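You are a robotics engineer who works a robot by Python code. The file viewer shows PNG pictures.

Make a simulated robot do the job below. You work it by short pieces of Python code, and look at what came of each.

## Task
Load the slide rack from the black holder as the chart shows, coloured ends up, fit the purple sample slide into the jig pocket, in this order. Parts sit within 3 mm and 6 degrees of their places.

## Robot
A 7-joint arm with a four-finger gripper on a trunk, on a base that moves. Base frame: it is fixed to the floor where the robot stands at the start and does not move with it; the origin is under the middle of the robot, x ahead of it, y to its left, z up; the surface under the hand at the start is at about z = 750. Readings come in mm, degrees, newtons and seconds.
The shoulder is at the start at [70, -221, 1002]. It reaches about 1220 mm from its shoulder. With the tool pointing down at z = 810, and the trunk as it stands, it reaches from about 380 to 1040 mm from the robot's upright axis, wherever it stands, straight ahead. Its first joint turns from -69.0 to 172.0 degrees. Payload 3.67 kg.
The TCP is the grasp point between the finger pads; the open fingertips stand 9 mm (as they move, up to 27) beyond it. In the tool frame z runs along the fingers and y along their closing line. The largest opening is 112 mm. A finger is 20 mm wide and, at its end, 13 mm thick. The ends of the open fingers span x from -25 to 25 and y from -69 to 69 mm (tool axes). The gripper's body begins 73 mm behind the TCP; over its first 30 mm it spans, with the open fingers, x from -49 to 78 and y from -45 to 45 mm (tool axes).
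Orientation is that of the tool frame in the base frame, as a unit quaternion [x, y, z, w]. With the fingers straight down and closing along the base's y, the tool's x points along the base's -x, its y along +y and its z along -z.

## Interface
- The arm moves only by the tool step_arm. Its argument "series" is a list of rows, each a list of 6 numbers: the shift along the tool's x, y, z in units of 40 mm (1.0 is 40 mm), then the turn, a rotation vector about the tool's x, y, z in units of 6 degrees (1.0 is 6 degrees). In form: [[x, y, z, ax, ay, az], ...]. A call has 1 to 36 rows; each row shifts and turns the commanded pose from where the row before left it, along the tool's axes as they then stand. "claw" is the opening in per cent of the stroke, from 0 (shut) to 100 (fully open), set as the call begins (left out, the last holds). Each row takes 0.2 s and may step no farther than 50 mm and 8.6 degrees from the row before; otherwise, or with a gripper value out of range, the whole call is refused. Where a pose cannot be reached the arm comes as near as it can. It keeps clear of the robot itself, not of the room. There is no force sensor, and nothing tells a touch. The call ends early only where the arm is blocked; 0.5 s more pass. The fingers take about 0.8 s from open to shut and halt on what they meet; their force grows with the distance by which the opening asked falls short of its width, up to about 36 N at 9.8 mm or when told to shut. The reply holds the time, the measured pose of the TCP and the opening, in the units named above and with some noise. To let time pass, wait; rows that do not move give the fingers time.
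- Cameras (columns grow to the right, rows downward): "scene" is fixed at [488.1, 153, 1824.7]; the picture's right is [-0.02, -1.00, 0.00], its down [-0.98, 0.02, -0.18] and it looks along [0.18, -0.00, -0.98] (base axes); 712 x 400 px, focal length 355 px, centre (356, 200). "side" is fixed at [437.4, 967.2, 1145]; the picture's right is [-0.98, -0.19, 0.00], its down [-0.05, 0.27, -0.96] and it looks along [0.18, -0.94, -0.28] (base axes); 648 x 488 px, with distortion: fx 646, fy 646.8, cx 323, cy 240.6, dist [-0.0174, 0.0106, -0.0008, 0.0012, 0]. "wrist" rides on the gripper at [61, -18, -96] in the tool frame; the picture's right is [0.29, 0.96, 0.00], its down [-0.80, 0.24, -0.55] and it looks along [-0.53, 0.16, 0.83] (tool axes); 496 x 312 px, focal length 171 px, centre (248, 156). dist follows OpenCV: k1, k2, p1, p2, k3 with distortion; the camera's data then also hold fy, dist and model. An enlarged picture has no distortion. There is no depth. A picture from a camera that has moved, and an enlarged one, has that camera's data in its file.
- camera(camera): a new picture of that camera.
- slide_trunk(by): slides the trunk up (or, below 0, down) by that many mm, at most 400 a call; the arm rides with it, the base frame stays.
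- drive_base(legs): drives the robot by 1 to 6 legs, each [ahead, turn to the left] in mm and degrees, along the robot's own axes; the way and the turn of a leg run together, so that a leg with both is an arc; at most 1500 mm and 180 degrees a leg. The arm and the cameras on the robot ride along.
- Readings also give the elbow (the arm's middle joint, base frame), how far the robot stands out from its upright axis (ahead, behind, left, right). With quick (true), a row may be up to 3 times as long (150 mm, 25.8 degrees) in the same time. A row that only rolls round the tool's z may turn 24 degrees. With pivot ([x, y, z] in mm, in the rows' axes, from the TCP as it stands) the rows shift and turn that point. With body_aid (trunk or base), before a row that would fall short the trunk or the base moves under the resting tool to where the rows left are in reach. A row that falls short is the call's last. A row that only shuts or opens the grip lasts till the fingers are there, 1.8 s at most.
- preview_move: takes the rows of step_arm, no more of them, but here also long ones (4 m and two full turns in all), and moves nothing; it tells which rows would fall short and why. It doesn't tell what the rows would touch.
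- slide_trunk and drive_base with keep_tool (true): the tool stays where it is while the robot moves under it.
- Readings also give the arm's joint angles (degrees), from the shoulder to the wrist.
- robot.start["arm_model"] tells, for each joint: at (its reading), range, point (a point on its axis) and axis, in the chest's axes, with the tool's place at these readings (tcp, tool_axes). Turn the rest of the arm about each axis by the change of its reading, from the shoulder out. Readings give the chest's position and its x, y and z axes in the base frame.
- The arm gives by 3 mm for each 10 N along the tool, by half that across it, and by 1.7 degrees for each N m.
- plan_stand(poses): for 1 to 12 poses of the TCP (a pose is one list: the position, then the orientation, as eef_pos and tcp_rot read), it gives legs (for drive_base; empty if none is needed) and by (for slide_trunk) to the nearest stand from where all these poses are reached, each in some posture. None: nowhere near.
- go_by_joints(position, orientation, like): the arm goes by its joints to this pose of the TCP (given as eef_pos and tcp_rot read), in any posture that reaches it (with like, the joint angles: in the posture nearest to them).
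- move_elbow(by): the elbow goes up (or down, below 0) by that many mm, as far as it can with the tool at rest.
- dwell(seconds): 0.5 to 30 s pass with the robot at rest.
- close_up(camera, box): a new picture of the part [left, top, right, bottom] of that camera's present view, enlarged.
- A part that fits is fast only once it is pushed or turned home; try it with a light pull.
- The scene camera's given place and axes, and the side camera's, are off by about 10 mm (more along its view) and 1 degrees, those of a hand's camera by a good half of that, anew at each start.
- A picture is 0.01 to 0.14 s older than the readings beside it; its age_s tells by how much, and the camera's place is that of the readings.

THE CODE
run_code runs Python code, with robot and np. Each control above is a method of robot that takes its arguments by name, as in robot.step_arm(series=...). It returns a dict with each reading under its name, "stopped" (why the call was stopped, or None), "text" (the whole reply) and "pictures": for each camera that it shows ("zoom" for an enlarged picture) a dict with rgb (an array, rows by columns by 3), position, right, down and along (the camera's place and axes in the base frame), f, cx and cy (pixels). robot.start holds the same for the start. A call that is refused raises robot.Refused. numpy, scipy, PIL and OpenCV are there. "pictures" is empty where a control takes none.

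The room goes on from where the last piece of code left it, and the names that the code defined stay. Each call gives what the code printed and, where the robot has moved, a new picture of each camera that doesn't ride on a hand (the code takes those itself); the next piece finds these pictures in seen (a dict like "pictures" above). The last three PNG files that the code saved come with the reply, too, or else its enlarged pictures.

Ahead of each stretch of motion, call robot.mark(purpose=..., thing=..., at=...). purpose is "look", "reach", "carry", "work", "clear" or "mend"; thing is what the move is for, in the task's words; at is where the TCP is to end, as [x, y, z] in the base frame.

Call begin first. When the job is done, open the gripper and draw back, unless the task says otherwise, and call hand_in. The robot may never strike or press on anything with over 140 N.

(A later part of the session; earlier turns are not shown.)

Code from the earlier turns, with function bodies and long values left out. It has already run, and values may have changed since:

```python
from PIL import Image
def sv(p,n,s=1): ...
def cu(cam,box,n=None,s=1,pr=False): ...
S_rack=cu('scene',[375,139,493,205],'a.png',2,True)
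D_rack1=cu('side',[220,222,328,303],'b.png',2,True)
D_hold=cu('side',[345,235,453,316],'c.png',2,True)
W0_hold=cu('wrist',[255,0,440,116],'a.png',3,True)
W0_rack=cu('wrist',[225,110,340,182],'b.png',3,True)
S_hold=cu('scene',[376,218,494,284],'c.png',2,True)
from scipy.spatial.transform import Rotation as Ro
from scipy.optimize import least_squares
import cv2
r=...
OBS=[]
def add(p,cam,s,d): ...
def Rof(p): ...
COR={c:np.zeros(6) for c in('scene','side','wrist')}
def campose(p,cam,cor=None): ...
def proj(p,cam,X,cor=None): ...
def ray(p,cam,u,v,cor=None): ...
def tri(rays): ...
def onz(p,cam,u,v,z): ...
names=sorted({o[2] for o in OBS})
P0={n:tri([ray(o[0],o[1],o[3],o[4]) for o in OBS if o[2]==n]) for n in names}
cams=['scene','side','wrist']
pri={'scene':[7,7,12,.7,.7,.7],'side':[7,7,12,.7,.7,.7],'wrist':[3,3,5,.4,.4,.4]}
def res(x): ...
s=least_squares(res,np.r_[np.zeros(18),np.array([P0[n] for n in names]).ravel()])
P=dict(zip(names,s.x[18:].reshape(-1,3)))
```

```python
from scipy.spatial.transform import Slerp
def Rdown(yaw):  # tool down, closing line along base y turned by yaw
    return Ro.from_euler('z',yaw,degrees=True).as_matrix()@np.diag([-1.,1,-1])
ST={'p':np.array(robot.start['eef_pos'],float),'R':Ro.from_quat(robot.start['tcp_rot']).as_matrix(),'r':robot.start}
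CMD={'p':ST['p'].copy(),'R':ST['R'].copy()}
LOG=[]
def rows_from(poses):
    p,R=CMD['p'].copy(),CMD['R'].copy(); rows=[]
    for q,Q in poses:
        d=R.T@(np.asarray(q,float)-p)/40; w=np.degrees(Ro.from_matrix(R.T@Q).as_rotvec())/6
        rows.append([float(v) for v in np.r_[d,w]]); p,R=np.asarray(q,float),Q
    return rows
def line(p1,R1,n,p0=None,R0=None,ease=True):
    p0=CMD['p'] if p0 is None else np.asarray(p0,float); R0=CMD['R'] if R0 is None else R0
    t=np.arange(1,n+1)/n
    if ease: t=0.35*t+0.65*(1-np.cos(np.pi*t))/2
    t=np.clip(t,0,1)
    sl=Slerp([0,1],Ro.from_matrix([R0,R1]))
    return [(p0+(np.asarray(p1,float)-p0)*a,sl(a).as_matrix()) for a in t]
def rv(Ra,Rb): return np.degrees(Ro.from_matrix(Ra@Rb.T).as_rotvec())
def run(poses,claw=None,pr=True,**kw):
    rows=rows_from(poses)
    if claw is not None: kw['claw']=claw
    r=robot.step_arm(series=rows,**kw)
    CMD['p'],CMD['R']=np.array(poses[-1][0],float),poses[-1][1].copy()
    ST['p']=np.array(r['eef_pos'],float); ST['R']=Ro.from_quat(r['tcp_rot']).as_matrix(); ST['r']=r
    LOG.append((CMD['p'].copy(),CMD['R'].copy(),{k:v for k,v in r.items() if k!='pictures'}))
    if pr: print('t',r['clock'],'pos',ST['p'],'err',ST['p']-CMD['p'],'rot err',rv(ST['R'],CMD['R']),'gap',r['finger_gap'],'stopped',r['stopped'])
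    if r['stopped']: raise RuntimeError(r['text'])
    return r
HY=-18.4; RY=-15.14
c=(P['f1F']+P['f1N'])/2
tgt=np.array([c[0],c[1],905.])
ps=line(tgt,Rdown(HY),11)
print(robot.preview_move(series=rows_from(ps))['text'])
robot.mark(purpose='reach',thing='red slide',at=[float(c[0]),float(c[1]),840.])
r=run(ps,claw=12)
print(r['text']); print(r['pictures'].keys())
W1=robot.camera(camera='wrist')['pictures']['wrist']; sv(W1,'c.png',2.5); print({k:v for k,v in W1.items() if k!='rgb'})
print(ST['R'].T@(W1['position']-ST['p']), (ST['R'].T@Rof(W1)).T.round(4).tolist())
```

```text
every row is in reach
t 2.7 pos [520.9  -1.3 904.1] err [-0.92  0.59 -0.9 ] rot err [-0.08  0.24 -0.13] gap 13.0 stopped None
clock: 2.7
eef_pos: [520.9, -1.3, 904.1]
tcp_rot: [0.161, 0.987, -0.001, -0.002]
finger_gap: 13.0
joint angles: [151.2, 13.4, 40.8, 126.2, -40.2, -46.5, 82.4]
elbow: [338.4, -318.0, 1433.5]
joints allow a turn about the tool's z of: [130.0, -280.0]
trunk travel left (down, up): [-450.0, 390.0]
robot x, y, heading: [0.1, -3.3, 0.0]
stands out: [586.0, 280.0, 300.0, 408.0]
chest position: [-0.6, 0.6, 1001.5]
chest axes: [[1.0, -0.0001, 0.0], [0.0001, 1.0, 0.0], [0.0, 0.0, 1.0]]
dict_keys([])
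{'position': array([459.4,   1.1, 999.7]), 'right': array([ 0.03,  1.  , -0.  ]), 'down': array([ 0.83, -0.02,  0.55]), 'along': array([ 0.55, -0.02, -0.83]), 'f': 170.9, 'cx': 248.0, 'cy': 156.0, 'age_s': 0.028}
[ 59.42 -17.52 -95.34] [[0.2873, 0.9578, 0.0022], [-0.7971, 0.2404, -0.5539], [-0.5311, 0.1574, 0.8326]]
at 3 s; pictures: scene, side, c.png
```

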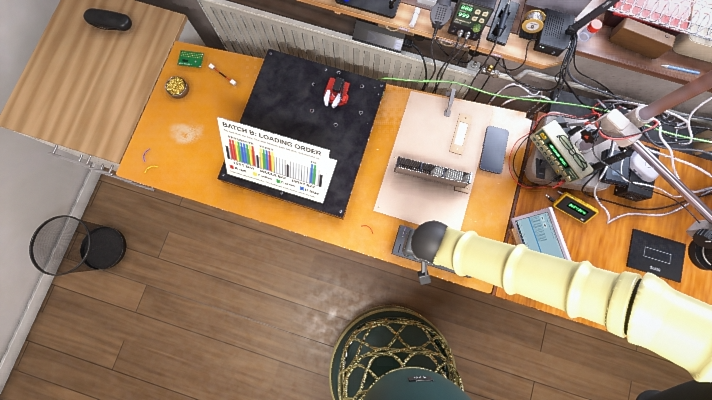

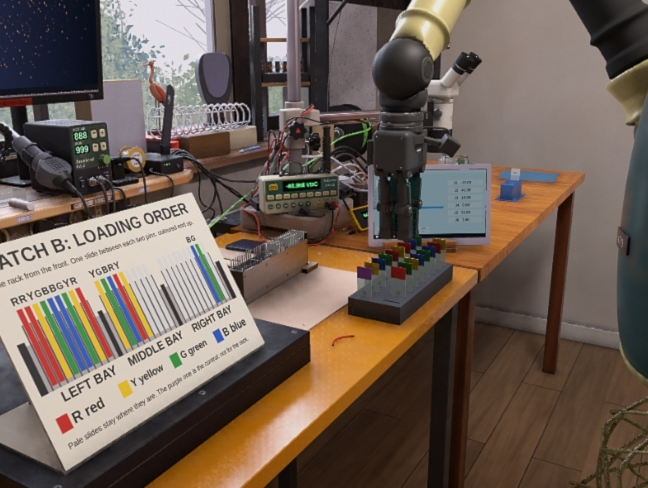

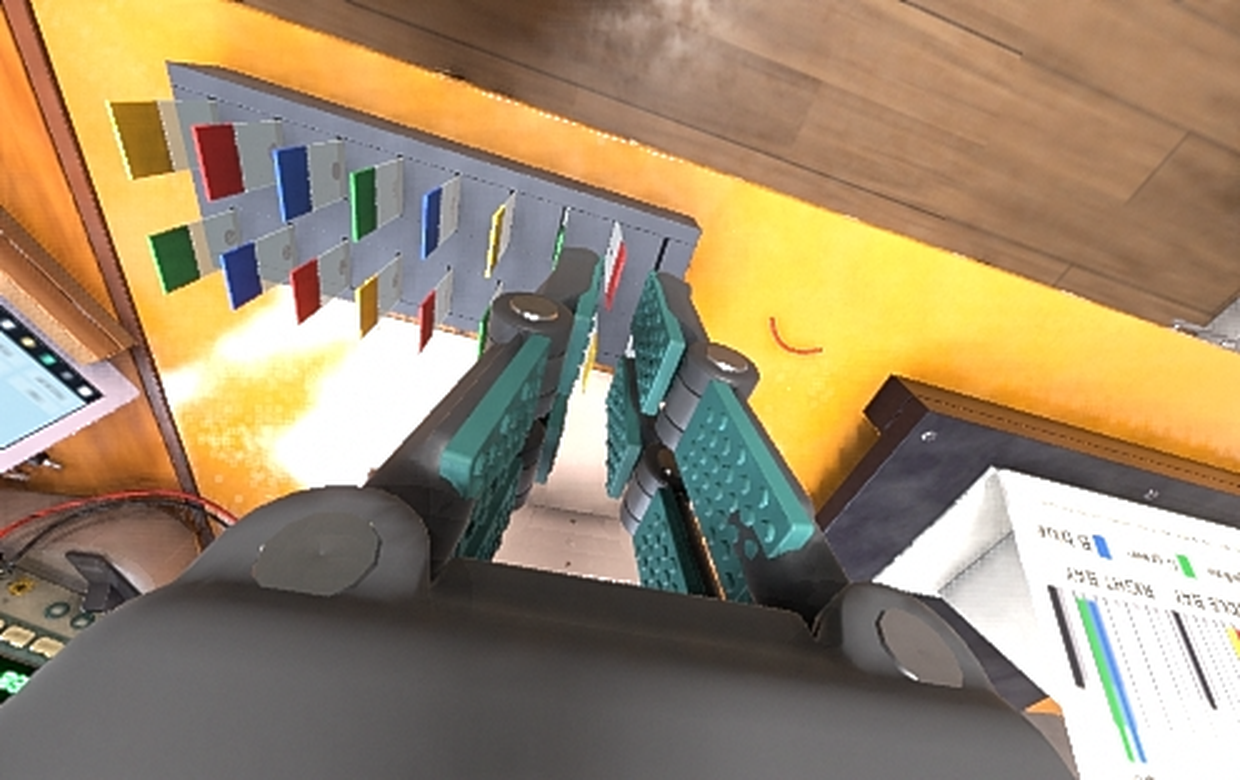

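```python
W1a=cu('wrist',[205,75,288,127],'a.png',3,True)
W1b=cu('wrist',[35,20,240,149],'b.png',3,True)
D1=cu('side',[350,205,458,286],'c.png',2,True)
```

```text
a.png (312, 496, 3) {'position': array([459.4,   1.1, 999.7]), 'right': array([ 0.03,  1.  , -0.  ]), 'down': array([ 0.83, -0.02,  0.55]), 'along': array([ 0.55, -0.02, -0.83]), 'f': 1021.3, 'cx': 257.0, 'cy': 484.7, 'age_s': 0.028}
b.png (312, 496, 3) {'position': array([459.4,   1.1, 999.7]), 'right': array([ 0.03,  1.  , -0.  ]), 'down': array([ 0.83, -0.02,  0.55]), 'along': array([ 0.55, -0.02, -0.83]), 'f': 413.3, 'cx': 515.3, 'cy': 328.9, 'age_s': 0.028}
c.png (488, 648, 3) {'position': array([ 437.4,  967.2, 1145. ]), 'right': array([-0.98, -0.19,  0.  ]), 'down': array([-0.05,  0.27, -0.96]), 'along': array([ 0.18, -0.94, -0.28]), 'f': 3873.1, 'cx': -161.9, 'cy': 214.4, 'age_s': 0.024}
at 3 s; pictures: a.png, b.png, c.png
```

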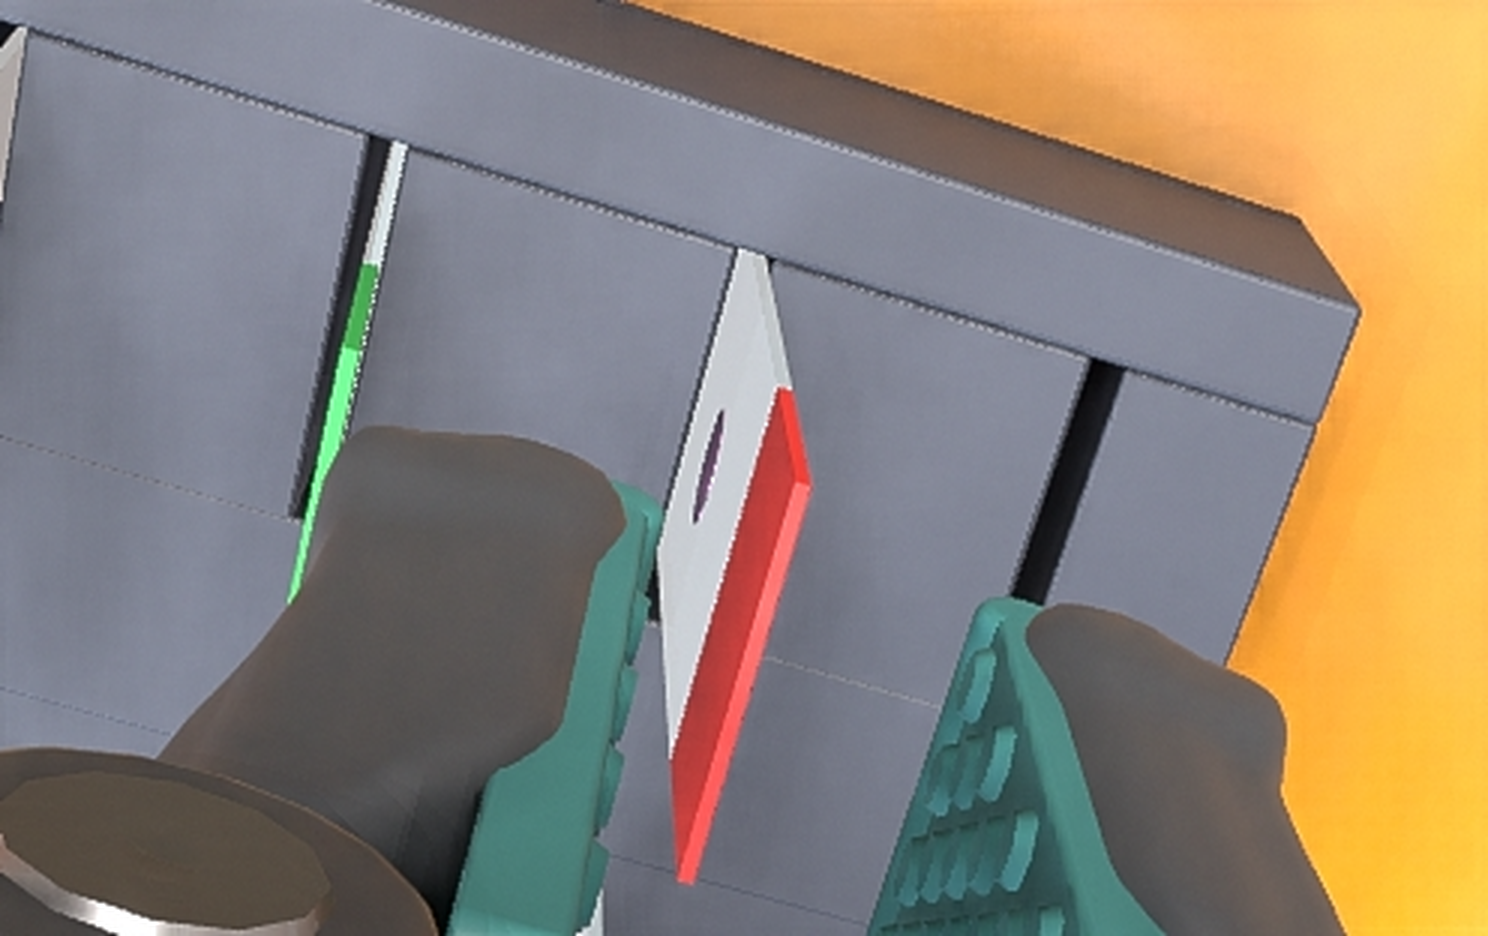

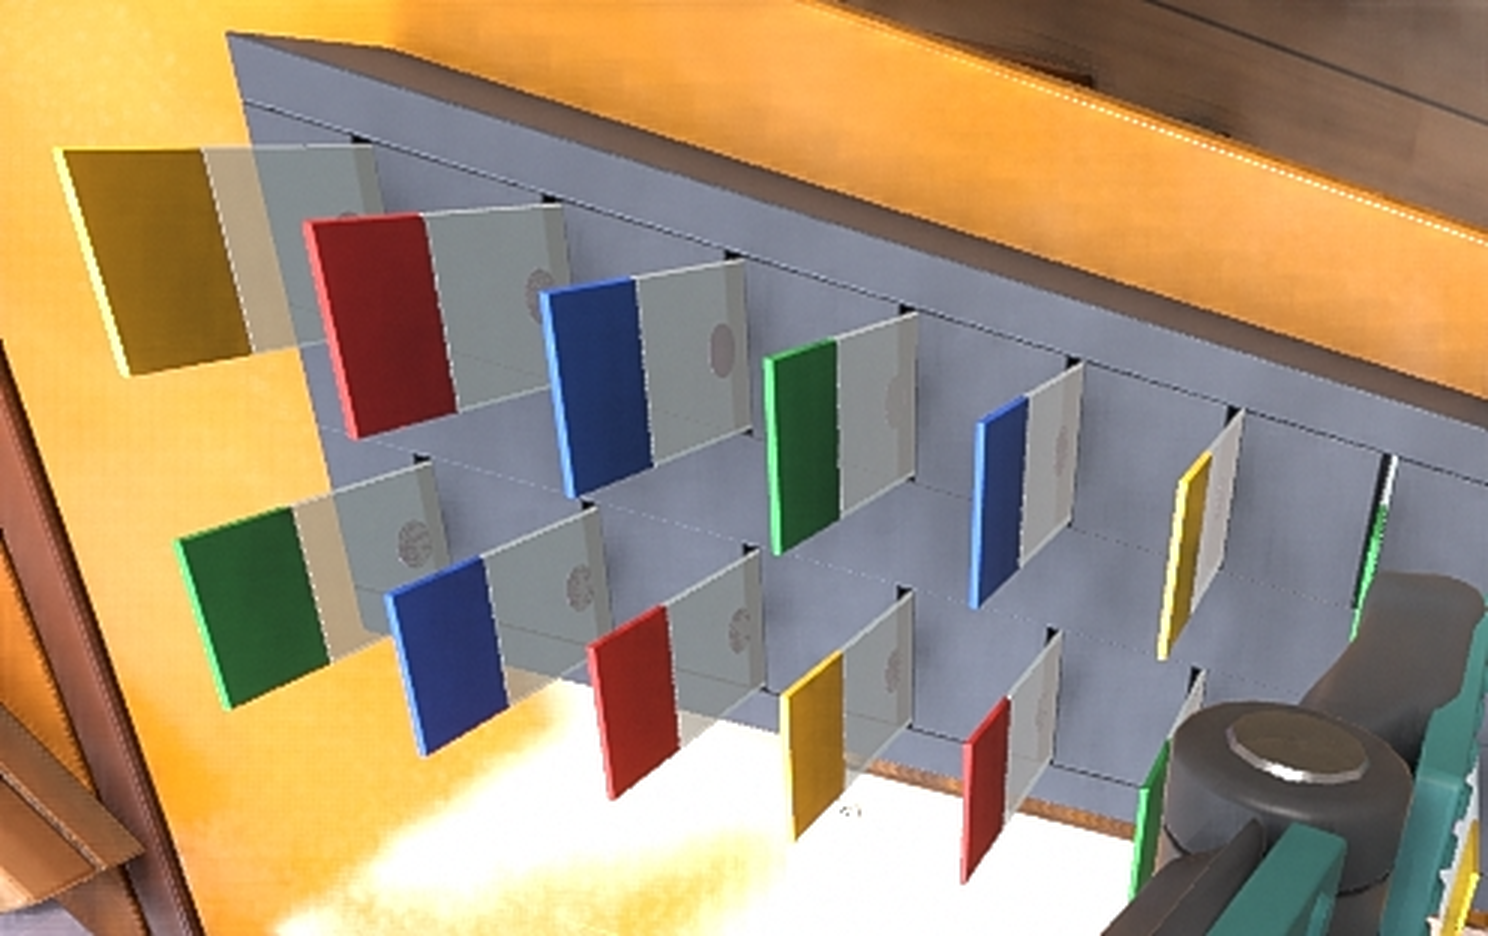

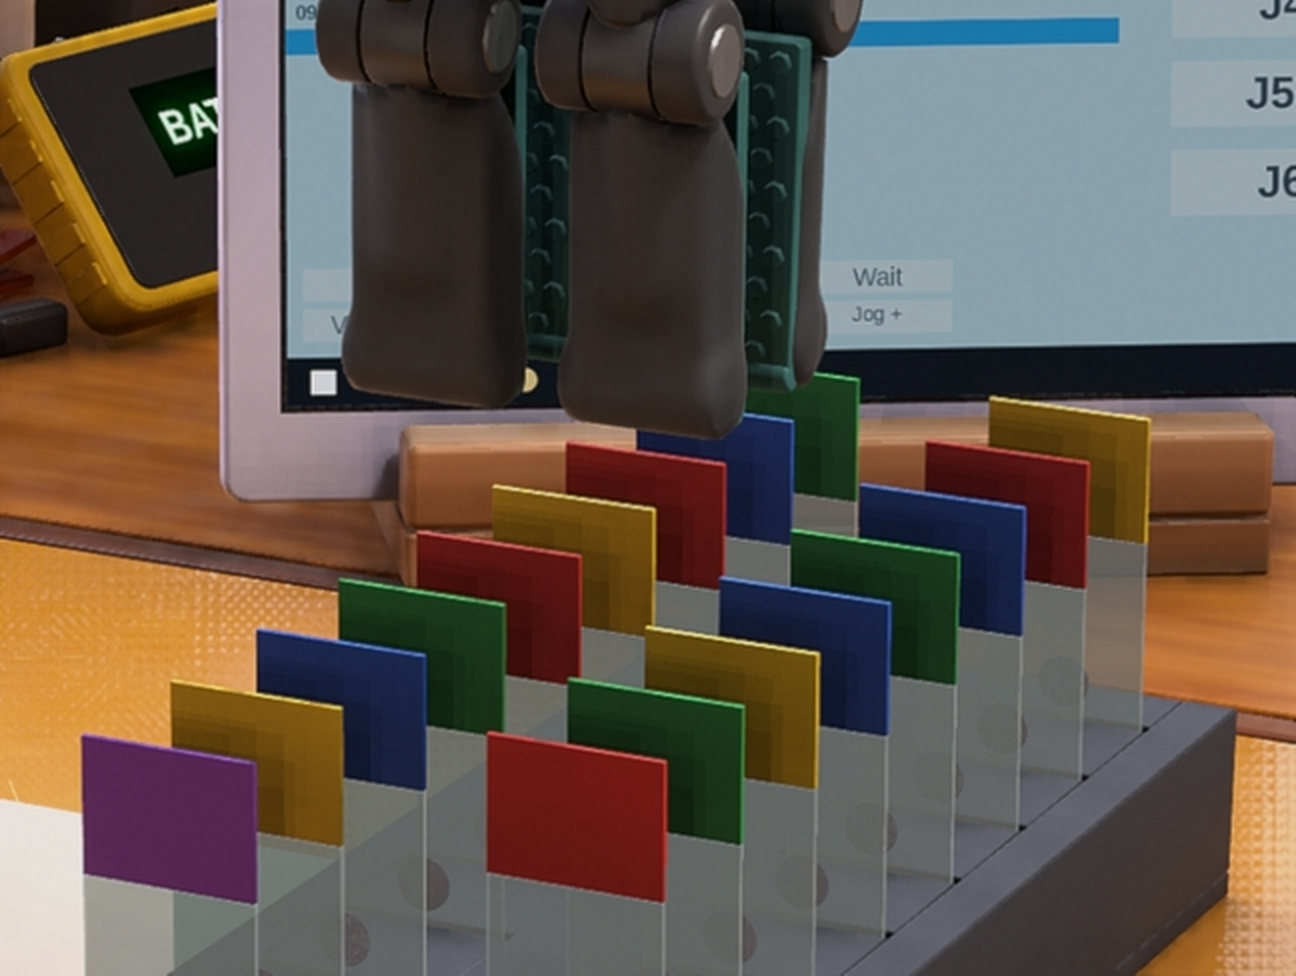

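```python
print(robot.preview_move(series=[[0,0,0,0,0,0]]))
for i in range(3):
    r=robot.dwell(seconds=0.5); p=robot.camera(camera='wrist')['pictures']['wrist']
    print(r['eef_pos'],r['tcp_rot'],r['finger_gap'],r['joint angles'],r['chest position'],p['position'],p['right'].tolist(),p['along'].tolist())
print(W1['right'].tolist(),W1['along'].tolist())
```

```text
{'stopped': None, 'text': 'every row is in reach', 'every row is in reach': '', 'pictures': {}}
[521.1, -1.8, 904.1] [0.161, 0.987, 0.0, -0.002] 13.0 [151.2, 13.5, 40.8, 126.2, -40.2, -46.5, 82.3] [-0.4, 0.3, 1001.5] [459.1  -0.3 997.5] [0.0315, 0.9995, -0.0021] [0.5509, -0.0191, -0.8343]
[521.1, -1.8, 904.1] [0.161, 0.987, 0.0, -0.002] 13.0 [151.2, 13.5, 40.8, 126.2, -40.3, -46.5, 82.3] [-0.4, 0.3, 1001.5] [459.1  -0.3 997.5] [0.0315, 0.9995, -0.0022] [0.5509, -0.0191, -0.8343]
[521.1, -1.8, 904.2] [0.161, 0.987, 0.0, -0.002] 13.0 [151.2, 13.5, 40.8, 126.2, -40.3, -46.5, 82.3] [-0.5, 0.3, 1001.5] [459.1  -0.3 997.5] [0.0315, 0.9995, -0.0022] [0.5509, -0.0192, -0.8343]
[0.032, 0.9995, -0.0036] [0.55, -0.0207, -0.8349]
at 4 s; pictures: scene, side
```

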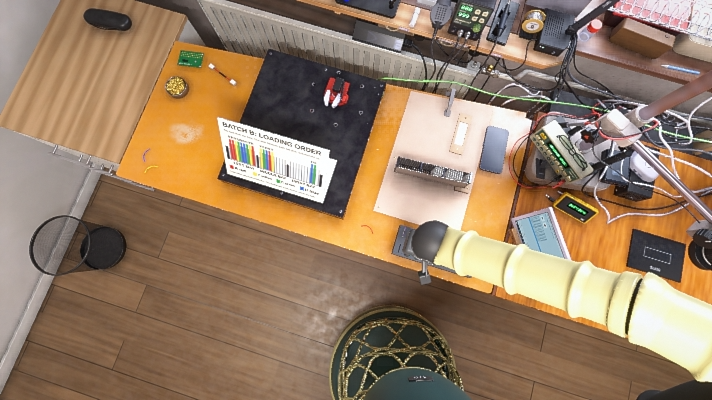

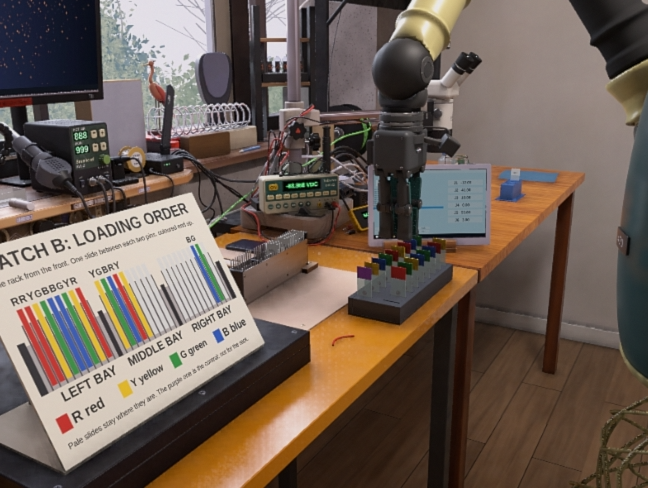

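```python
W2a=cu('wrist',[205,75,288,127]); W2b=cu('wrist',[35,20,240,149]); D2=cu('side',[350,205,458,286])
def shift(a,b,box):
    l,t,r,bb=box; A=cv2.cvtColor(a['rgb'],cv2.COLOR_RGB2GRAY).astype(np.float32); B=cv2.cvtColor(b['rgb'],cv2.COLOR_RGB2GRAY).astype(np.float32)
    m=cv2.matchTemplate(B,A[t:bb,l:r],cv2.TM_CCOEFF_NORMED); _,mx,_,(x,y)=cv2.minMaxLoc(m)
    def sub(a,b,c): return 0.5*(a-c)/(a-2*b+c)
    return np.array([x+sub(*m[y,x-1:x+2])-l,y+sub(*m[y-1:y+2,x])-t]),mx
print(shift(W1a,W2a,(220,70,290,180)),shift(W1a,W2a,(320,195,420,260)),shift(W1b,W2b,(15,30,300,260)))
print(shift(D1,D2,(160,20,400,180)),shift(D1,D2,(30,330,400,460)))
W2c=cu('wrist',[205,95,288,147],'a.png',3)
W2d=cu('wrist',[190,90,300,205],'b.png',3)
```

```text
(array([ 2.07, -0.97], dtype=float32), 0.9698960781097412) (array([0.32, 0.15], dtype=float32), 0.9344886541366577) (array([ 0.63, -0.11], dtype=float32), 0.9696499109268188)
(array([-0.5 , -1.23], dtype=float32), 0.9868738651275635) (array([-0., -0.], dtype=float32), 0.9996619820594788)
at 4 s; pictures: a.png, b.png
```

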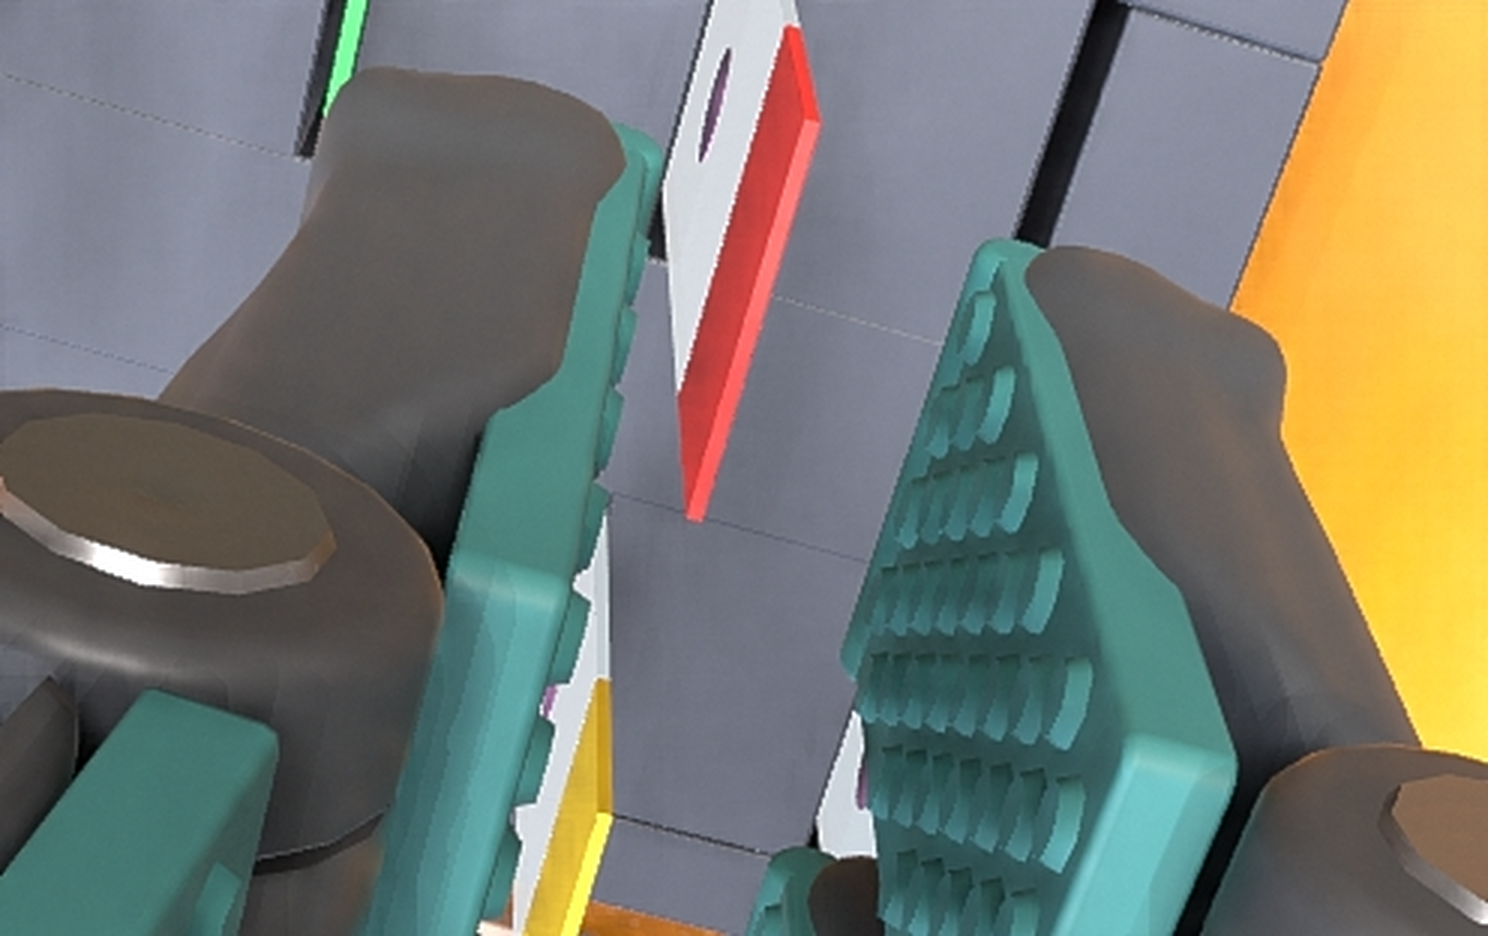

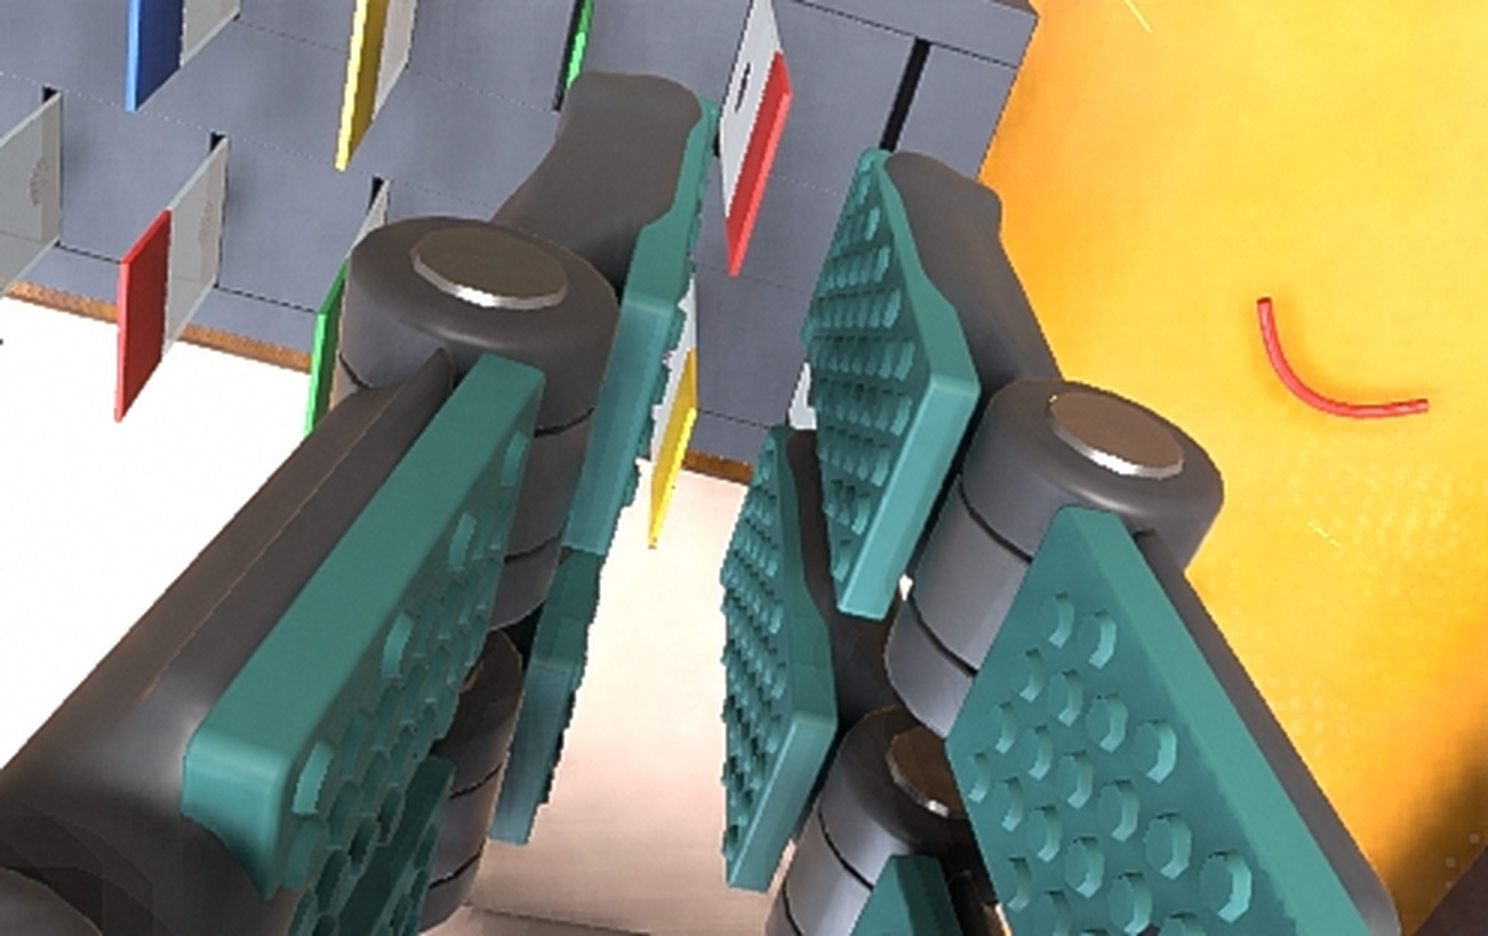

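```python
def rotv(v): return Ro.from_rotvec(np.radians(v)).as_matrix()
def Rz(a): return rotv([0,0,a])
# nominal mount
RM0=np.array([[0.2873,0.9578,0.0],[-0.7971,0.2395,-0.5545],[-0.5311,0.1590,0.8323]]).T; U,_,Vt=np.linalg.svd(RM0); RM0=U@Vt
TM0=np.array([60.,-18.3,-95.])
STOPS={}  # name -> reading pose, given camera pose
def newstop(n,pos,quat,pic): STOPS[n]=dict(p=np.array(pos,float),R=Ro.from_quat(quat).as_matrix(),cp=np.array(pic['position'],float),cR=Rof(pic))
newstop('s0',robot.start['eef_pos'],robot.start['tcp_rot'],W0_hold)
newstop('s1',[520.9,-1.3,904.1],[0.161,0.987,-0.001,-0.002],W1)
newstop('s2',[521.1,-1.8,904.1],[0.161,0.987,0.0,-0.002],W2a)
OB=[]
def ob(p,cam,stop,s,d,sig=0.6):
    for k,(u,v) in d.items(): OB.append((p,cam,stop,k,u/s,v/s,sig))
for p,c,n,u,v in OBS: OB.append((p,c,'s0',n,u,v,0.9))
ob(W1a,'wrist','s1',3,{'Hf0N-':(1090,358),'Hf0N+':(1126,369),'Hf1N-':(737,249),'Hf1N+':(772,261),'Hf2N-':(368,135),'Hf2N+':(406,146),'Hf2F-':(289,516),'Hf3N+':(28,28),'hNL':(1360,310),'f1N':(801,485),'f1F':(686,883),'f2N':(351,348)})
ob(W1b,'wrist','s1',3,{'f8N':(59,149),'f8F':(125,375),'f7N':(308,222),'f7F':(352,438),'f6N':(545,293),'f6F':(570,497),'f5N':(768,360),'f5F':(776,554),'f4N':(980,423),'f4F':(975,607),'f3N':(1183,481),'f3F':(1163,658),'b8N':(179,542),'b8F':(227,709),'b7N':(390,596),'b7F':(422,755),'b6N':(591,647),'b6F':(610,799),'b5N':(785,696),'b5F':(794,840),'b4N':(967,743),'b4F':(963,883),
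 'Hf8N-':(352,135),'Hf7N-':(542,195),'Hf6N-':(724,251),'Hf5N-':(899,304),'Hf4N-':(1066,355),'Hf3N-':(1227,405),'Hf2N-':(1383,453),'Hb8N-':(414,455),'Hb7N-':(581,500),'Hb6N-':(743,544),'Hb5N-':(897,587),'Hb4N-':(1046,627),'Hb3N-':(1190,667),'hNR':(228,33)},0.5)
ob(W2c,'wrist','s2',3,{'f1N':(810,121),'f1F':(694,520),'b1N':(603,816),'Hf2F-':(295,155),'T:padpi-':(565,595),'T:padpi+':(1130,752),'T:padpo-':(455,565),'T:padpo+':(1232,770),'T:tip-':(655,143),'T:tip+':(982,246)},1.2)
ob(W2d,'wrist','s2',3,{'T:cap-':(489,263),'T:cap+':(1116,432),'b1F':(653,547),'b4F':(119,421),'f3F':(341,168),'Hf0N-':(917,38),'Hf0N+':(932,43)},0.7)
ob(W1,'wrist','s1',2.5,{'T:base-':(316,553),'T:base+':(920,645)},1.5)
ob(D1,'side','s1',2,{'T:tip-':(790,386),'T:cap+':(725,55),'f1F':(488,733),'f1N':(666,761),'b0F':(83,736),'b0N':(255,762)},1.0)
ob(S_hold,'scene','s0',2,{'hFL':(295,83),'hFR':(1239,368),'hNR':(1153,726),'Hf0F+':(291,311),'Hf0F-':(302,314),'Hf0N+':(263,415),'Hf0N-':(273,418)},0.8)
ob(D_hold,'side','s0',2,{'hFL':(33,747),'hNL':(665,874)},0.8)
ob(W0_hold,'wrist','s0',3,{'hNR':(374,11),'hFR':(128,388),'hNL':(971,649)},0.9)
PAR={ # name: (value, prior sigma)
 'scene':(np.zeros(6),[7,7,10,.7,.7,.7]),'side':(np.zeros(6),[7,7,10,.7,.7,.7]),'mount':(np.zeros(6),[4,4,4,.5,.5,.5]),
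 'H':(np.array([530.,23,770,-18.4]),[50]*4),'Hd':(np.array([26.,46,13.3,1.3,51,1.5,0,12.5]),[.5,2,1,1,5,3,1,0.05]),
 'K':(np.array([783.,9.7,821.3,-15.14]),[50]*4),'Kd':(np.array([6.45,10.4,12,70.8,141.6]),[.5,2,2,3,5])}
def pv(k): return PAR[k][0]
def model_pt(n,V,stop):
    if n.startswith('T:'):
        k=n[:-1] if n[-1] in '+-' else n; q=V[k].copy()
        if n[-1]=='-': q[1]=-q[1]
        pp,RR=toolpose(stop,V); return pp+RR@q
    H=V['H'];d=V['Hd']
    if n[0] in 'bf' and n[1].isdigit():
        q=np.array([(n[0]=='b')*d[1]+d[6]+(d[7] if n[2]=='F' else -d[7]),-int(n[1])*d[0]+d[5],d[4]]); return H[:3]+Rz(H[3])@q
    if n[0]=='H':
        q=np.array([(n[1]=='b')*d[1]+(d[2] if n[3]=='F' else -d[2]),-int(n[2])*d[0]+(d[3] if n[4]=='+' else -d[3]),0]); return H[:3]+Rz(H[3])@q
    if n[:2] in('pf','pb'):
        K=V['K'];e=V['Kd'];i=int(n[2:]); bay=min(i//10,2); y=-((i-10*bay)*e[0]+[0,e[3],e[4]][bay])
        q=np.array([e[1] if n[1]=='b' else -e[1],y,0 if n[1]=='b' else -e[2]]); return K[:3]+Rz(K[3])@q
    return V['P:'+n]
def toolpose(stop,V):
    s=STOPS[stop]; c=V['S:'+stop]; return s['p']+c[:3],rotv(c[3:])@s['R']
def camV(p,cam,stop,V):
    if cam=='wrist':
        pp,RR=toolpose(stop,V); m=V['mount']; return pp+RR@(TM0+m[:3]),RR@RM0@rotv(m[3:])
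    R=Rof(p);c=V[cam]; return np.array(p['position'],float)+R@c[:3],R@rotv(c[3:])
def pj(p,C,R,X):
    q=(np.asarray(X,float)-C)@R; return np.stack([p['cx']+p['f']*q[...,0]/q[...,2],p['cy']+p['f']*q[...,1]/q[...,2]],-1)
VAL={k:v[0].copy() for k,v in PAR.items()}
for k,q in {'T:padpi':(25,7,-8),'T:padpo':(25,11,-8),'T:tip':(22,7,26),'T:cap':(26,20,-12),'T:base':(28,30,-60)}.items(): PAR[k]=(np.array(q,float),[15]*3); VAL[k]=np.array(q,float)
def isfree(n): return not(n.startswith('T:') or (n[0] in 'bf' and n[1].isdigit()) or n[0]=='H' or n[:2] in('pf','pb'))
def solve(show=True):
    for s in STOPS:
        if 'S:'+s not in PAR: PAR['S:'+s]=(np.zeros(6),[.4,.4,.4,.12,.12,.12]); VAL['S:'+s]=np.zeros(6)
    for o in OB:
        n=o[3]
        if isfree(n) and 'P:'+n not in PAR:
            rs=[]
            for p,c,st,m,u,v,sg in OB:
                if m==n:
                    C,R=camV(p,c,st,VAL); d=R@np.array([(u-p['cx'])/p['f'],(v-p['cy'])/p['f'],1]); rs.append((C,d/np.linalg.norm(d)))
            X=tri(rs) if len(rs)>1 else rs[0][0]+rs[0][1]*(760-rs[0][0][2])/rs[0][1][2]
            PAR['P:'+n]=(X,[100]*3); VAL['P:'+n]=X.copy()
    keys=list(PAR); idx=np.cumsum([0]+[len(PAR[k][0]) for k in keys])
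    un=lambda x:{k:x[idx[i]:idx[i+1]] for i,k in enumerate(keys)}
    def f(x):
        V=un(x); r=[]; cc={}; pc={}
        for p,c,st,n,u,v,sg in OB:
            key=(c,st if c=='wrist' else 0)
            if key not in cc: cc[key]=camV(p,c,st,V)
            k2=(n,st if n[0]=='T' else 0)
            if k2 not in pc: pc[k2]=model_pt(n,V,st)
            r.append((pj(p,*cc[key],pc[k2])-[u,v])/sg)
        for k in keys: r.append((V[k]-PAR[k][0])/PAR[k][1])
        for pre in('st','sb'):
            zs=np.array([V['P:'+pre+str(i)][2] for i in range(4)]); r.append((zs-zs.mean())/0.15)
        for e in EXTRA: r.append(np.atleast_1d(e(V)))
        return np.concatenate(r)
    s=least_squares(f,np.concatenate([VAL[k] for k in keys]),loss='soft_l1',f_scale=2,max_nfev=30)
    VAL.update(un(s.x)); cov=np.linalg.inv(s.jac.T@s.jac); SD=un(np.sqrt(np.diag(cov)))
    e=s.fun[:2*len(OB)].reshape(-1,2); print('rms',np.sqrt((e**2).mean()))
    for o,q in zip(OB,e):
        if np.abs(q).max()>3: print('  bad',o[1:4],q)
    if show:
        for k in keys:
            if show=='all' or not k.startswith('P:'): print(k,VAL[k],SD[k])
EXTRA=[lambda V:(np.array([V['P:'+n][2] for n in('hFL','hFR','hNL','hNR')])-V['H'][2])/0.1]
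import time; t=time.time(); solve('all'); print(time.time()-t)
```

```text
rms 2.7350741253791226
  bad ('scene', 's0', 'bscrewFR') [ -9.49 -12.31]
  bad ('wrist', 's0', 'bscrewFR') [-8.28  3.87]
  bad ('scene', 's0', 'st0') [-4.65  1.21]
  bad ('scene', 's0', 'Jn') [-12.51 -19.39]
  bad ('scene', 's0', 'pf0') [ 0.57 -4.57]
  bad ('scene', 's0', 'pb0') [ 1.08 -5.37]
  bad ('scene', 's0', 'pb9') [-0.04 -4.2 ]
  bad ('scene', 's0', 'pb10') [-0.16 -3.86]
  bad ('side', 's0', 'st0') [6.19 0.19]
  bad ('side', 's0', 'st1') [ 4.55 -1.82]
  bad ('side', 's0', 'st2') [ 3.99 -1.47]
  bad ('side', 's0', 'sb0') [ 6.81 -0.97]
  bad ('side', 's0', 'sb1') [ 5.85 -0.83]
  bad ('side', 's0', 'sb2') [ 4.08 -0.5 ]
  bad ('side', 's0', 'sb3') [3.03 0.49]
  bad ('side', 's0', 'Lscrew') [ 3.82 -0.72]
  bad ('wrist', 's0', 'Jn') [-7.03  0.32]
  bad ('wrist', 's2', 'T:padpi-') [-1.04 -5.65]
  bad ('wrist', 's2', 'T:padpi+') [-0.21 -6.86]
  bad ('wrist', 's2', 'T:padpo-') [-0.83 -7.41]
  bad ('wrist', 's2', 'T:padpo+') [-0.38 -6.15]
  bad ('wrist', 's2', 'T:tip-') [ 4.27 -3.08]
  bad ('wrist', 's2', 'T:tip+') [ 9.02 -3.57]
  bad ('wrist', 's2', 'T:cap+') [ 1.41 -3.38]
  bad ('wrist', 's1', 'T:base-') [  4.22 -24.33]
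  bad ('wrist', 's1', 'T:base+') [ -3.61 -19.15]
  bad ('side', 's1', 'T:cap+') [-4.49 16.01]
  bad ('scene', 's0', 'hFL') [-5.06  0.56]
  bad ('scene', 's0', 'hFR') [ -4.11 -12.78]
  bad ('side', 's0', 'hFL') [1.9  3.04]
  bad ('side', 's0', 'hNL') [-1.5  -3.44]
  bad ('wrist', 's0', 'hFR') [-8.39  5.95]
scene [-0.6   0.63 -3.15 -0.48  0.26  0.28] [3.03 3.44 3.91 0.17 0.17 0.2 ]
side [-0.21  0.39  5.82 -0.02 -0.91  0.33] [3.59 3.12 3.61 0.06 0.2  0.09]
mount [ 2.18  4.36  1.62 -0.26 -0.06  0.29] [2.73 0.35 3.02 0.14 0.14 0.18]
H [526.19  21.02 774.76 -18.44] [2.56 1.01 3.13 0.2 ]
Hd [26.01 45.98 13.46  1.37 49.62  3.43 -0.48 12.45] [0.07 0.14 0.07 0.04 0.21 0.09 0.13 0.04]
K [779.99  10.72 824.63 -15.92] [2.48 1.24 3.15 0.35]
Kd [  6.37  10.53  11.9   69.94 141.6 ] [0.04 0.15 0.23 0.42 5.  ]
T:padpi [23.88  9.01 -8.85] [2.74 0.22 3.49]
T:padpo [23.91 12.39 -8.43] [2.74 0.29 3.52]
T:tip [26.14  7.28 29.91] [2.7  0.46 3.09]
T:cap [ 26.3   20.4  -14.83] [2.71 0.4  3.29]
T:base [ 27.01  32.29 -63.21] [3.99 4.65 8.69]
S:s0 [-0.77 -0.66  0.86 -0.02  0.3   0.11] [0.6  0.56 0.6  0.1  0.15 0.09]
S:s1 [-1.3  -1.73  0.13 -0.05  0.02  0.06] [0.6  0.8  0.33 0.1  0.1  0.09]
S:s2 [-0.94 -1.4   0.01 -0.32  0.15 -0.05] [0.58 0.79 0.34 0.17 0.13 0.1 ]
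P:bscrewFR [ 576.91 -155.04  731.51] [ 4.86  4.55 16.51]
P:st0 [761.78  21.38 801.84] [2.51 1.52 3.16]
P:st1 [744.95 -45.85 801.59] [2.55 1.13 3.16]
P:st2 [ 726.47 -113.3   801.62] [2.65 1.04 3.16]
P:st3 [ 707.43 -182.99  801.69] [2.76 0.98 3.16]
P:sb0 [762.61  18.72 760.97] [2.53 1.27 3.19]
P:sb1 [744.92 -46.18 761.  ] [2.6  1.16 3.19]
P:sb2 [ 726.59 -113.43  761.04] [2.68 1.07 3.19]
P:sb3 [ 707.43 -183.16  761.11] [2.8  1.02 3.19]
P:Lscrew [ 704.   -198.71  758.89] [2.83 1.02 3.21]
P:Jn [ 848.17 -178.09  735.12] [11.94  4.27 15.92]
P:hNL [510.28  42.83 774.67] [2.56 1.08 3.13]
P:hNR [ 434.9  -184.52  774.67] [2.94 0.95 3.13]
P:hFL [594.85  16.81 774.89] [2.53 1.48 3.13]
P:hFR [ 524.93 -214.77  764.27] [ 4.35  4.59 13.49]
21.131027221679688
at 4 s; pictures: none, as the robot has not moved
```

```python
def gn(f,x,it=8,nrob=0):
    x=x.copy()
    for k in range(it):
        r=f(x); J=np.empty((len(r),len(x)))
        for j in range(len(x)):
            y=x.copy(); y[j]+=1e-4; J[:,j]=(f(y)-r)/1e-4
        w=np.ones(len(r))
        if k>=2 and nrob: w[:nrob]=1/np.sqrt(1+(r[:nrob]/2.5)**2)
        dx=np.linalg.lstsq(J*w[:,None],-r*w,rcond=None)[0]; x+=dx
        if k>=3 and np.abs(dx).max()<0.01: break
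    J=J*w[:,None]
    return x,f(x),np.linalg.inv(J.T@J)
def solve(show=True):
    for s in STOPS:
        if 'S:'+s not in PAR: PAR['S:'+s]=(np.zeros(6),[.4,.4,.4,.12,.12,.12]); VAL['S:'+s]=np.zeros(6)
    for o in OB:
        n=o[3]
        if isfree(n) and 'P:'+n not in PAR:
            rs=[]
            for p,c,st,m,u,v,sg in OB:
                if m==n:
                    C,R=camV(p,c,st,VAL); d=R@np.array([(u-p['cx'])/p['f'],(v-p['cy'])/p['f'],1]); rs.append((C,d/np.linalg.norm(d)))
            X=tri(rs) if len(rs)>1 else rs[0][0]+rs[0][1]*(760-rs[0][0][2])/rs[0][1][2]
            PAR['P:'+n]=(X,[100]*3); VAL['P:'+n]=X.copy()
    keys=list(PAR); idx=np.cumsum([0]+[len(PAR[k][0]) for k in keys])
    un=lambda x:{k:x[idx[i]:idx[i+1]] for i,k in enumerate(keys)}
    ck=[(o[1],o[2] if o[1]=='wrist' else 0) for o in OB]; cks={k:o for k,o in zip(ck,OB)}; ckl=list(cks); ci=np.array([ckl.index(k) for k in ck])
    pk=[(o[3],o[2] if o[3][0]=='T' else 0) for o in OB]; pkl=list(dict.fromkeys(pk)); pi=np.array([pkl.index(k) for k in pk])
    A=np.array([[o[0]['f'],o[0]['cx'],o[0]['cy'],o[4],o[5],o[6]] for o in OB])
    x0=np.concatenate([PAR[k][0] for k in keys]); s0=np.concatenate([PAR[k][1] for k in keys])
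    def f(x):
        V=un(x); cs=[camV(cks[k][0],cks[k][1],cks[k][2],V) for k in ckl]
        C=np.array([c[0] for c in cs])[ci]; R=np.array([c[1] for c in cs])[ci]
        X=np.array([model_pt(n,V,st) for n,st in pkl])[pi]; q=np.einsum('ni,nij->nj',X-C,R)
        r=[((A[:,1:3]+A[:,:1]*q[:,:2]/q[:,2:]-A[:,3:5])/A[:,5:]).ravel(),(x-x0)/s0]
        for pre in('st','sb'):
            zs=np.array([V['P:'+pre+str(i)][2] for i in range(4)]); r.append((zs-zs.mean())/0.15)
        for e in EXTRA: r.append(np.atleast_1d(e(V)))
        return np.concatenate(r)
    x,r,cov=gn(f,np.concatenate([VAL[k] for k in keys]),nrob=2*len(OB))
    VAL.update(un(x)); SD=un(np.sqrt(np.diag(cov)))
    e=r[:2*len(OB)].reshape(-1,2); print('rms',np.sqrt((e**2).mean()))
    for o,q in zip(OB,e):
        if np.abs(q).max()>3: print('  bad',o[1:4],q)
    if show:
        for k in keys:
            if show=='all' or not k.startswith('P:'): print(k,VAL[k],SD[k])
def Rz(a):
    a=np.radians(a);c,s=np.cos(a),np.sin(a); return np.array([[c,-s,0],[s,c,0],[0,0,1.]])
t=time.time(); solve('all'); print(time.time()-t)
```

```text
rms 0.5442223417171731
scene [-3.48  2.41 -4.06 -0.3   0.26  0.3 ] [2.69 2.92 3.58 0.14 0.15 0.14]
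side [-1.36  1.85 11.5  -0.03 -0.93  0.29] [2.52 2.98 2.94 0.05 0.14 0.07]
mount [ 1.44  4.74  1.31 -0.04  0.12  0.32] [2.32 0.2  2.93 0.11 0.1  0.12]
H [527.45  23.79 774.5  -18.41] [2.14 0.77 3.02 0.13]
Hd [26.   45.86 13.44  1.35 49.2   3.23 -0.13 12.44] [0.06 0.11 0.07 0.04 0.17 0.08 0.11 0.03]
K [779.6   13.52 823.92 -15.17] [1.94 0.89 3.03 0.25]
Kd [  6.4   10.36  11.94  70.12 141.6 ] [0.04 0.11 0.22 0.37 5.  ]
T:padpi [ 25.14   8.49 -14.03] [2.26 0.1  3.01]
T:padpo [ 25.15  11.67 -13.73] [2.26 0.12 3.01]
T:tip [24.89  7.06 31.22] [2.26 0.11 2.97]
T:cap [ 26.68  19.8  -17.72] [2.25 0.13 2.95]
T:base [ 26.64  28.12 -72.58] [2.31 0.56 2.97]
S:s0 [ 0.13 -0.08  0.17  0.08  0.03 -0.04] [0.37 0.38 0.37 0.09 0.1  0.08]
S:s1 [ 0.    0.13 -0.21 -0.05  0.01  0.  ] [0.3  0.3  0.32 0.08 0.09 0.08]
S:s2 [-0.14 -0.05  0.05 -0.06  0.   -0.01] [0.3  0.3  0.33 0.1  0.11 0.1 ]
P:bscrewFR [ 571.32 -151.42  749.23] [2.31 0.78 3.56]
P:st0 [764.01  21.51 800.36] [1.95 0.93 3.04]
P:st1 [746.39 -43.52 800.33] [2.01 0.82 3.04]
P:st2 [ 728.1  -111.11  800.32] [2.08 0.76 3.04]
P:st3 [ 709.08 -180.99  800.35] [2.18 0.72 3.04]
P:sb0 [764.03  21.29 760.37] [1.96 0.93 3.06]
P:sb1 [746.45 -43.61 760.35] [2.02 0.85 3.06]
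P:sb2 [ 728.11 -110.99  760.35] [2.1  0.79 3.06]
P:sb3 [ 709.   -180.87  760.38] [2.2  0.76 3.06]
P:Lscrew [ 705.85 -196.72  757.77] [2.22 0.76 3.08]
P:Jn [ 834.04 -175.17  754.48] [2.25 0.95 3.44]
P:hNL [511.68  45.68 774.45] [2.14 0.83 3.02]
P:hNR [ 436.13 -181.43  774.5 ] [2.44 0.7  3.02]
P:hFL [596.58  17.33 774.52] [2.08 0.82 3.02]
P:hFR [ 520.98 -209.7   774.51] [2.4  0.7  3.02]
1.1607692241668701
at 4 s; pictures: none, as the robot has not moved
```

```python
PAR['T:tip']=(np.array([24.3,7,26.5]),[0.7,15,0.4])
PAR['Hd']=(np.array([26.,46,13.3,1.3,49,3,0,12.5]),[.01,0.1,1,1,5,3,1,0.05])
PAR['Kd']=(np.array([6.4,10.4,12,70.2,140.4]),[.02,2,2,3,5])
solve()
def slot(n):  # centre of a holder slot at slide-top height
    H=VAL['H'];d=VAL['Hd']; return H[:3]+Rz(H[3])@np.array([(n[0]=='b')*d[1],-int(n[1])*d[0],d[4]])
DEPTH=7.0; TIP=27.0
ERR={'p':np.array([-0.8,0.3,-0.85]),'r':np.array([-0.05,0.24,-0.13])}
def comp(p,R,E=None):
    E=ERR if E is None else E
    return np.asarray(p,float)-E['p'],rotv(-E['r'])@R
g=slot('f1')+[0,0,TIP-DEPTH]; Rg=Rdown(VAL['H'][3]); print(g)
p1,R1=comp(g,Rg)
mid=p1+[0,0,22]
ps=line(mid,R1,2,ease=False)+[(p1+[0,0,10],R1),(p1+[0,0,3],R1),(p1,R1),(p1,R1)]
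r=run(ps)
def over(p,cam,stop,segs,name,s=3,pts=()):
    im=cv2.resize(p['rgb'],None,fx=s,fy=s,interpolation=cv2.INTER_CUBIC); C,R=camV(p,cam,stop,VAL) if isinstance(stop,str) else stop
    for a,b in segs:
        q=(pj(p,C,R,np.array([a,b]))*s-0.5)*16; cv2.line(im,tuple(int(v) for v in q[0]),tuple(int(v) for v in q[1]),(255,0,255),1,cv2.LINE_AA,4)
    for a in pts:
        q=(pj(p,C,R,a)*s-0.5)*16; cv2.circle(im,tuple(int(v) for v in q),48,(255,0,255),1,cv2.LINE_AA,4)
    Image.fromarray(im).save(name)
def regstop(n,pic):
    newstop(n,ST['r']['eef_pos'],ST['r']['tcp_rot'],pic); PAR['S:'+n]=(np.zeros(6),[.4,.4,.4,.12,.12,.12]); VAL['S:'+n]=np.zeros(6)
W3a=cu('wrist',[205,75,288,127]); regstop('s3',W3a)
hp=[model_pt('H'+r_+str(i)+e+s_,VAL,0) for r_ in 'fb' for i in range(9) for e in 'NF' for s_ in '+-']
tp=[model_pt(r_+str(i)+e,VAL,0) for r_ in 'fb' for i in range(9) for e in 'NF']
over(W3a,'wrist','s3',[],'a.png',3,hp+tp)
W3b=cu('wrist',[10,10,300,192]); over(W3b,'wrist','s3',[],'b.png',3,hp+tp)
D3=cu('side',[350,225,458,306],'c.png',2)
```

```text
rms 0.5455400640885637
scene [-3.31  1.51 -8.69 -0.28  0.25  0.28] [2.6  2.53 1.31 0.13 0.15 0.13]
side [-1.52 -2.56 10.13 -0.02 -0.95  0.29] [2.31 1.   1.24 0.05 0.13 0.07]
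mount [ 0.98  4.73 -3.27 -0.06  0.13  0.3 ] [0.71 0.2  0.52 0.11 0.1  0.11]
H [527.98  23.66 779.04 -18.4 ] [0.72 0.36 0.6  0.13]
Hd [26.   45.9  13.44  1.35 49.21  3.22 -0.15 12.44] [0.01 0.05 0.06 0.04 0.13 0.08 0.1  0.02]
K [780.21  13.46 828.5  -15.16] [0.79 0.73 0.7  0.24]
Kd [  6.4   10.36  11.94  70.12 140.4 ] [0.02 0.11 0.22 0.3  5.  ]
T:padpi [ 24.65   8.49 -18.62] [0.72 0.1  0.77]
T:padpo [ 24.66  11.67 -18.33] [0.72 0.12 0.77]
T:tip [24.39  7.05 26.59] [0.66 0.11 0.4 ]
T:cap [ 26.19  19.8  -22.31] [0.68 0.11 0.52]
T:base [ 26.17  28.12 -77.18] [0.99 0.55 0.67]
S:s0 [ 0.14 -0.13  0.2   0.07  0.03 -0.05] [0.37 0.34 0.35 0.09 0.09 0.08]
S:s1 [ 0.    0.15 -0.25 -0.05  0.01  0.01] [0.3  0.28 0.31 0.08 0.09 0.08]
S:s2 [-0.14 -0.02  0.03 -0.06  0.   -0.01] [0.3  0.28 0.33 0.1  0.11 0.1 ]
[519.78  -1.01 848.25]
t 5.5 pos [523.1  -0.9 848.7] err [ 2.52  0.41 -0.4 ] rot err [-0.09  0.01 -0.26] gap 13.0 stopped None
at 6 s; pictures: scene, side, a.png, b.png, c.png
```

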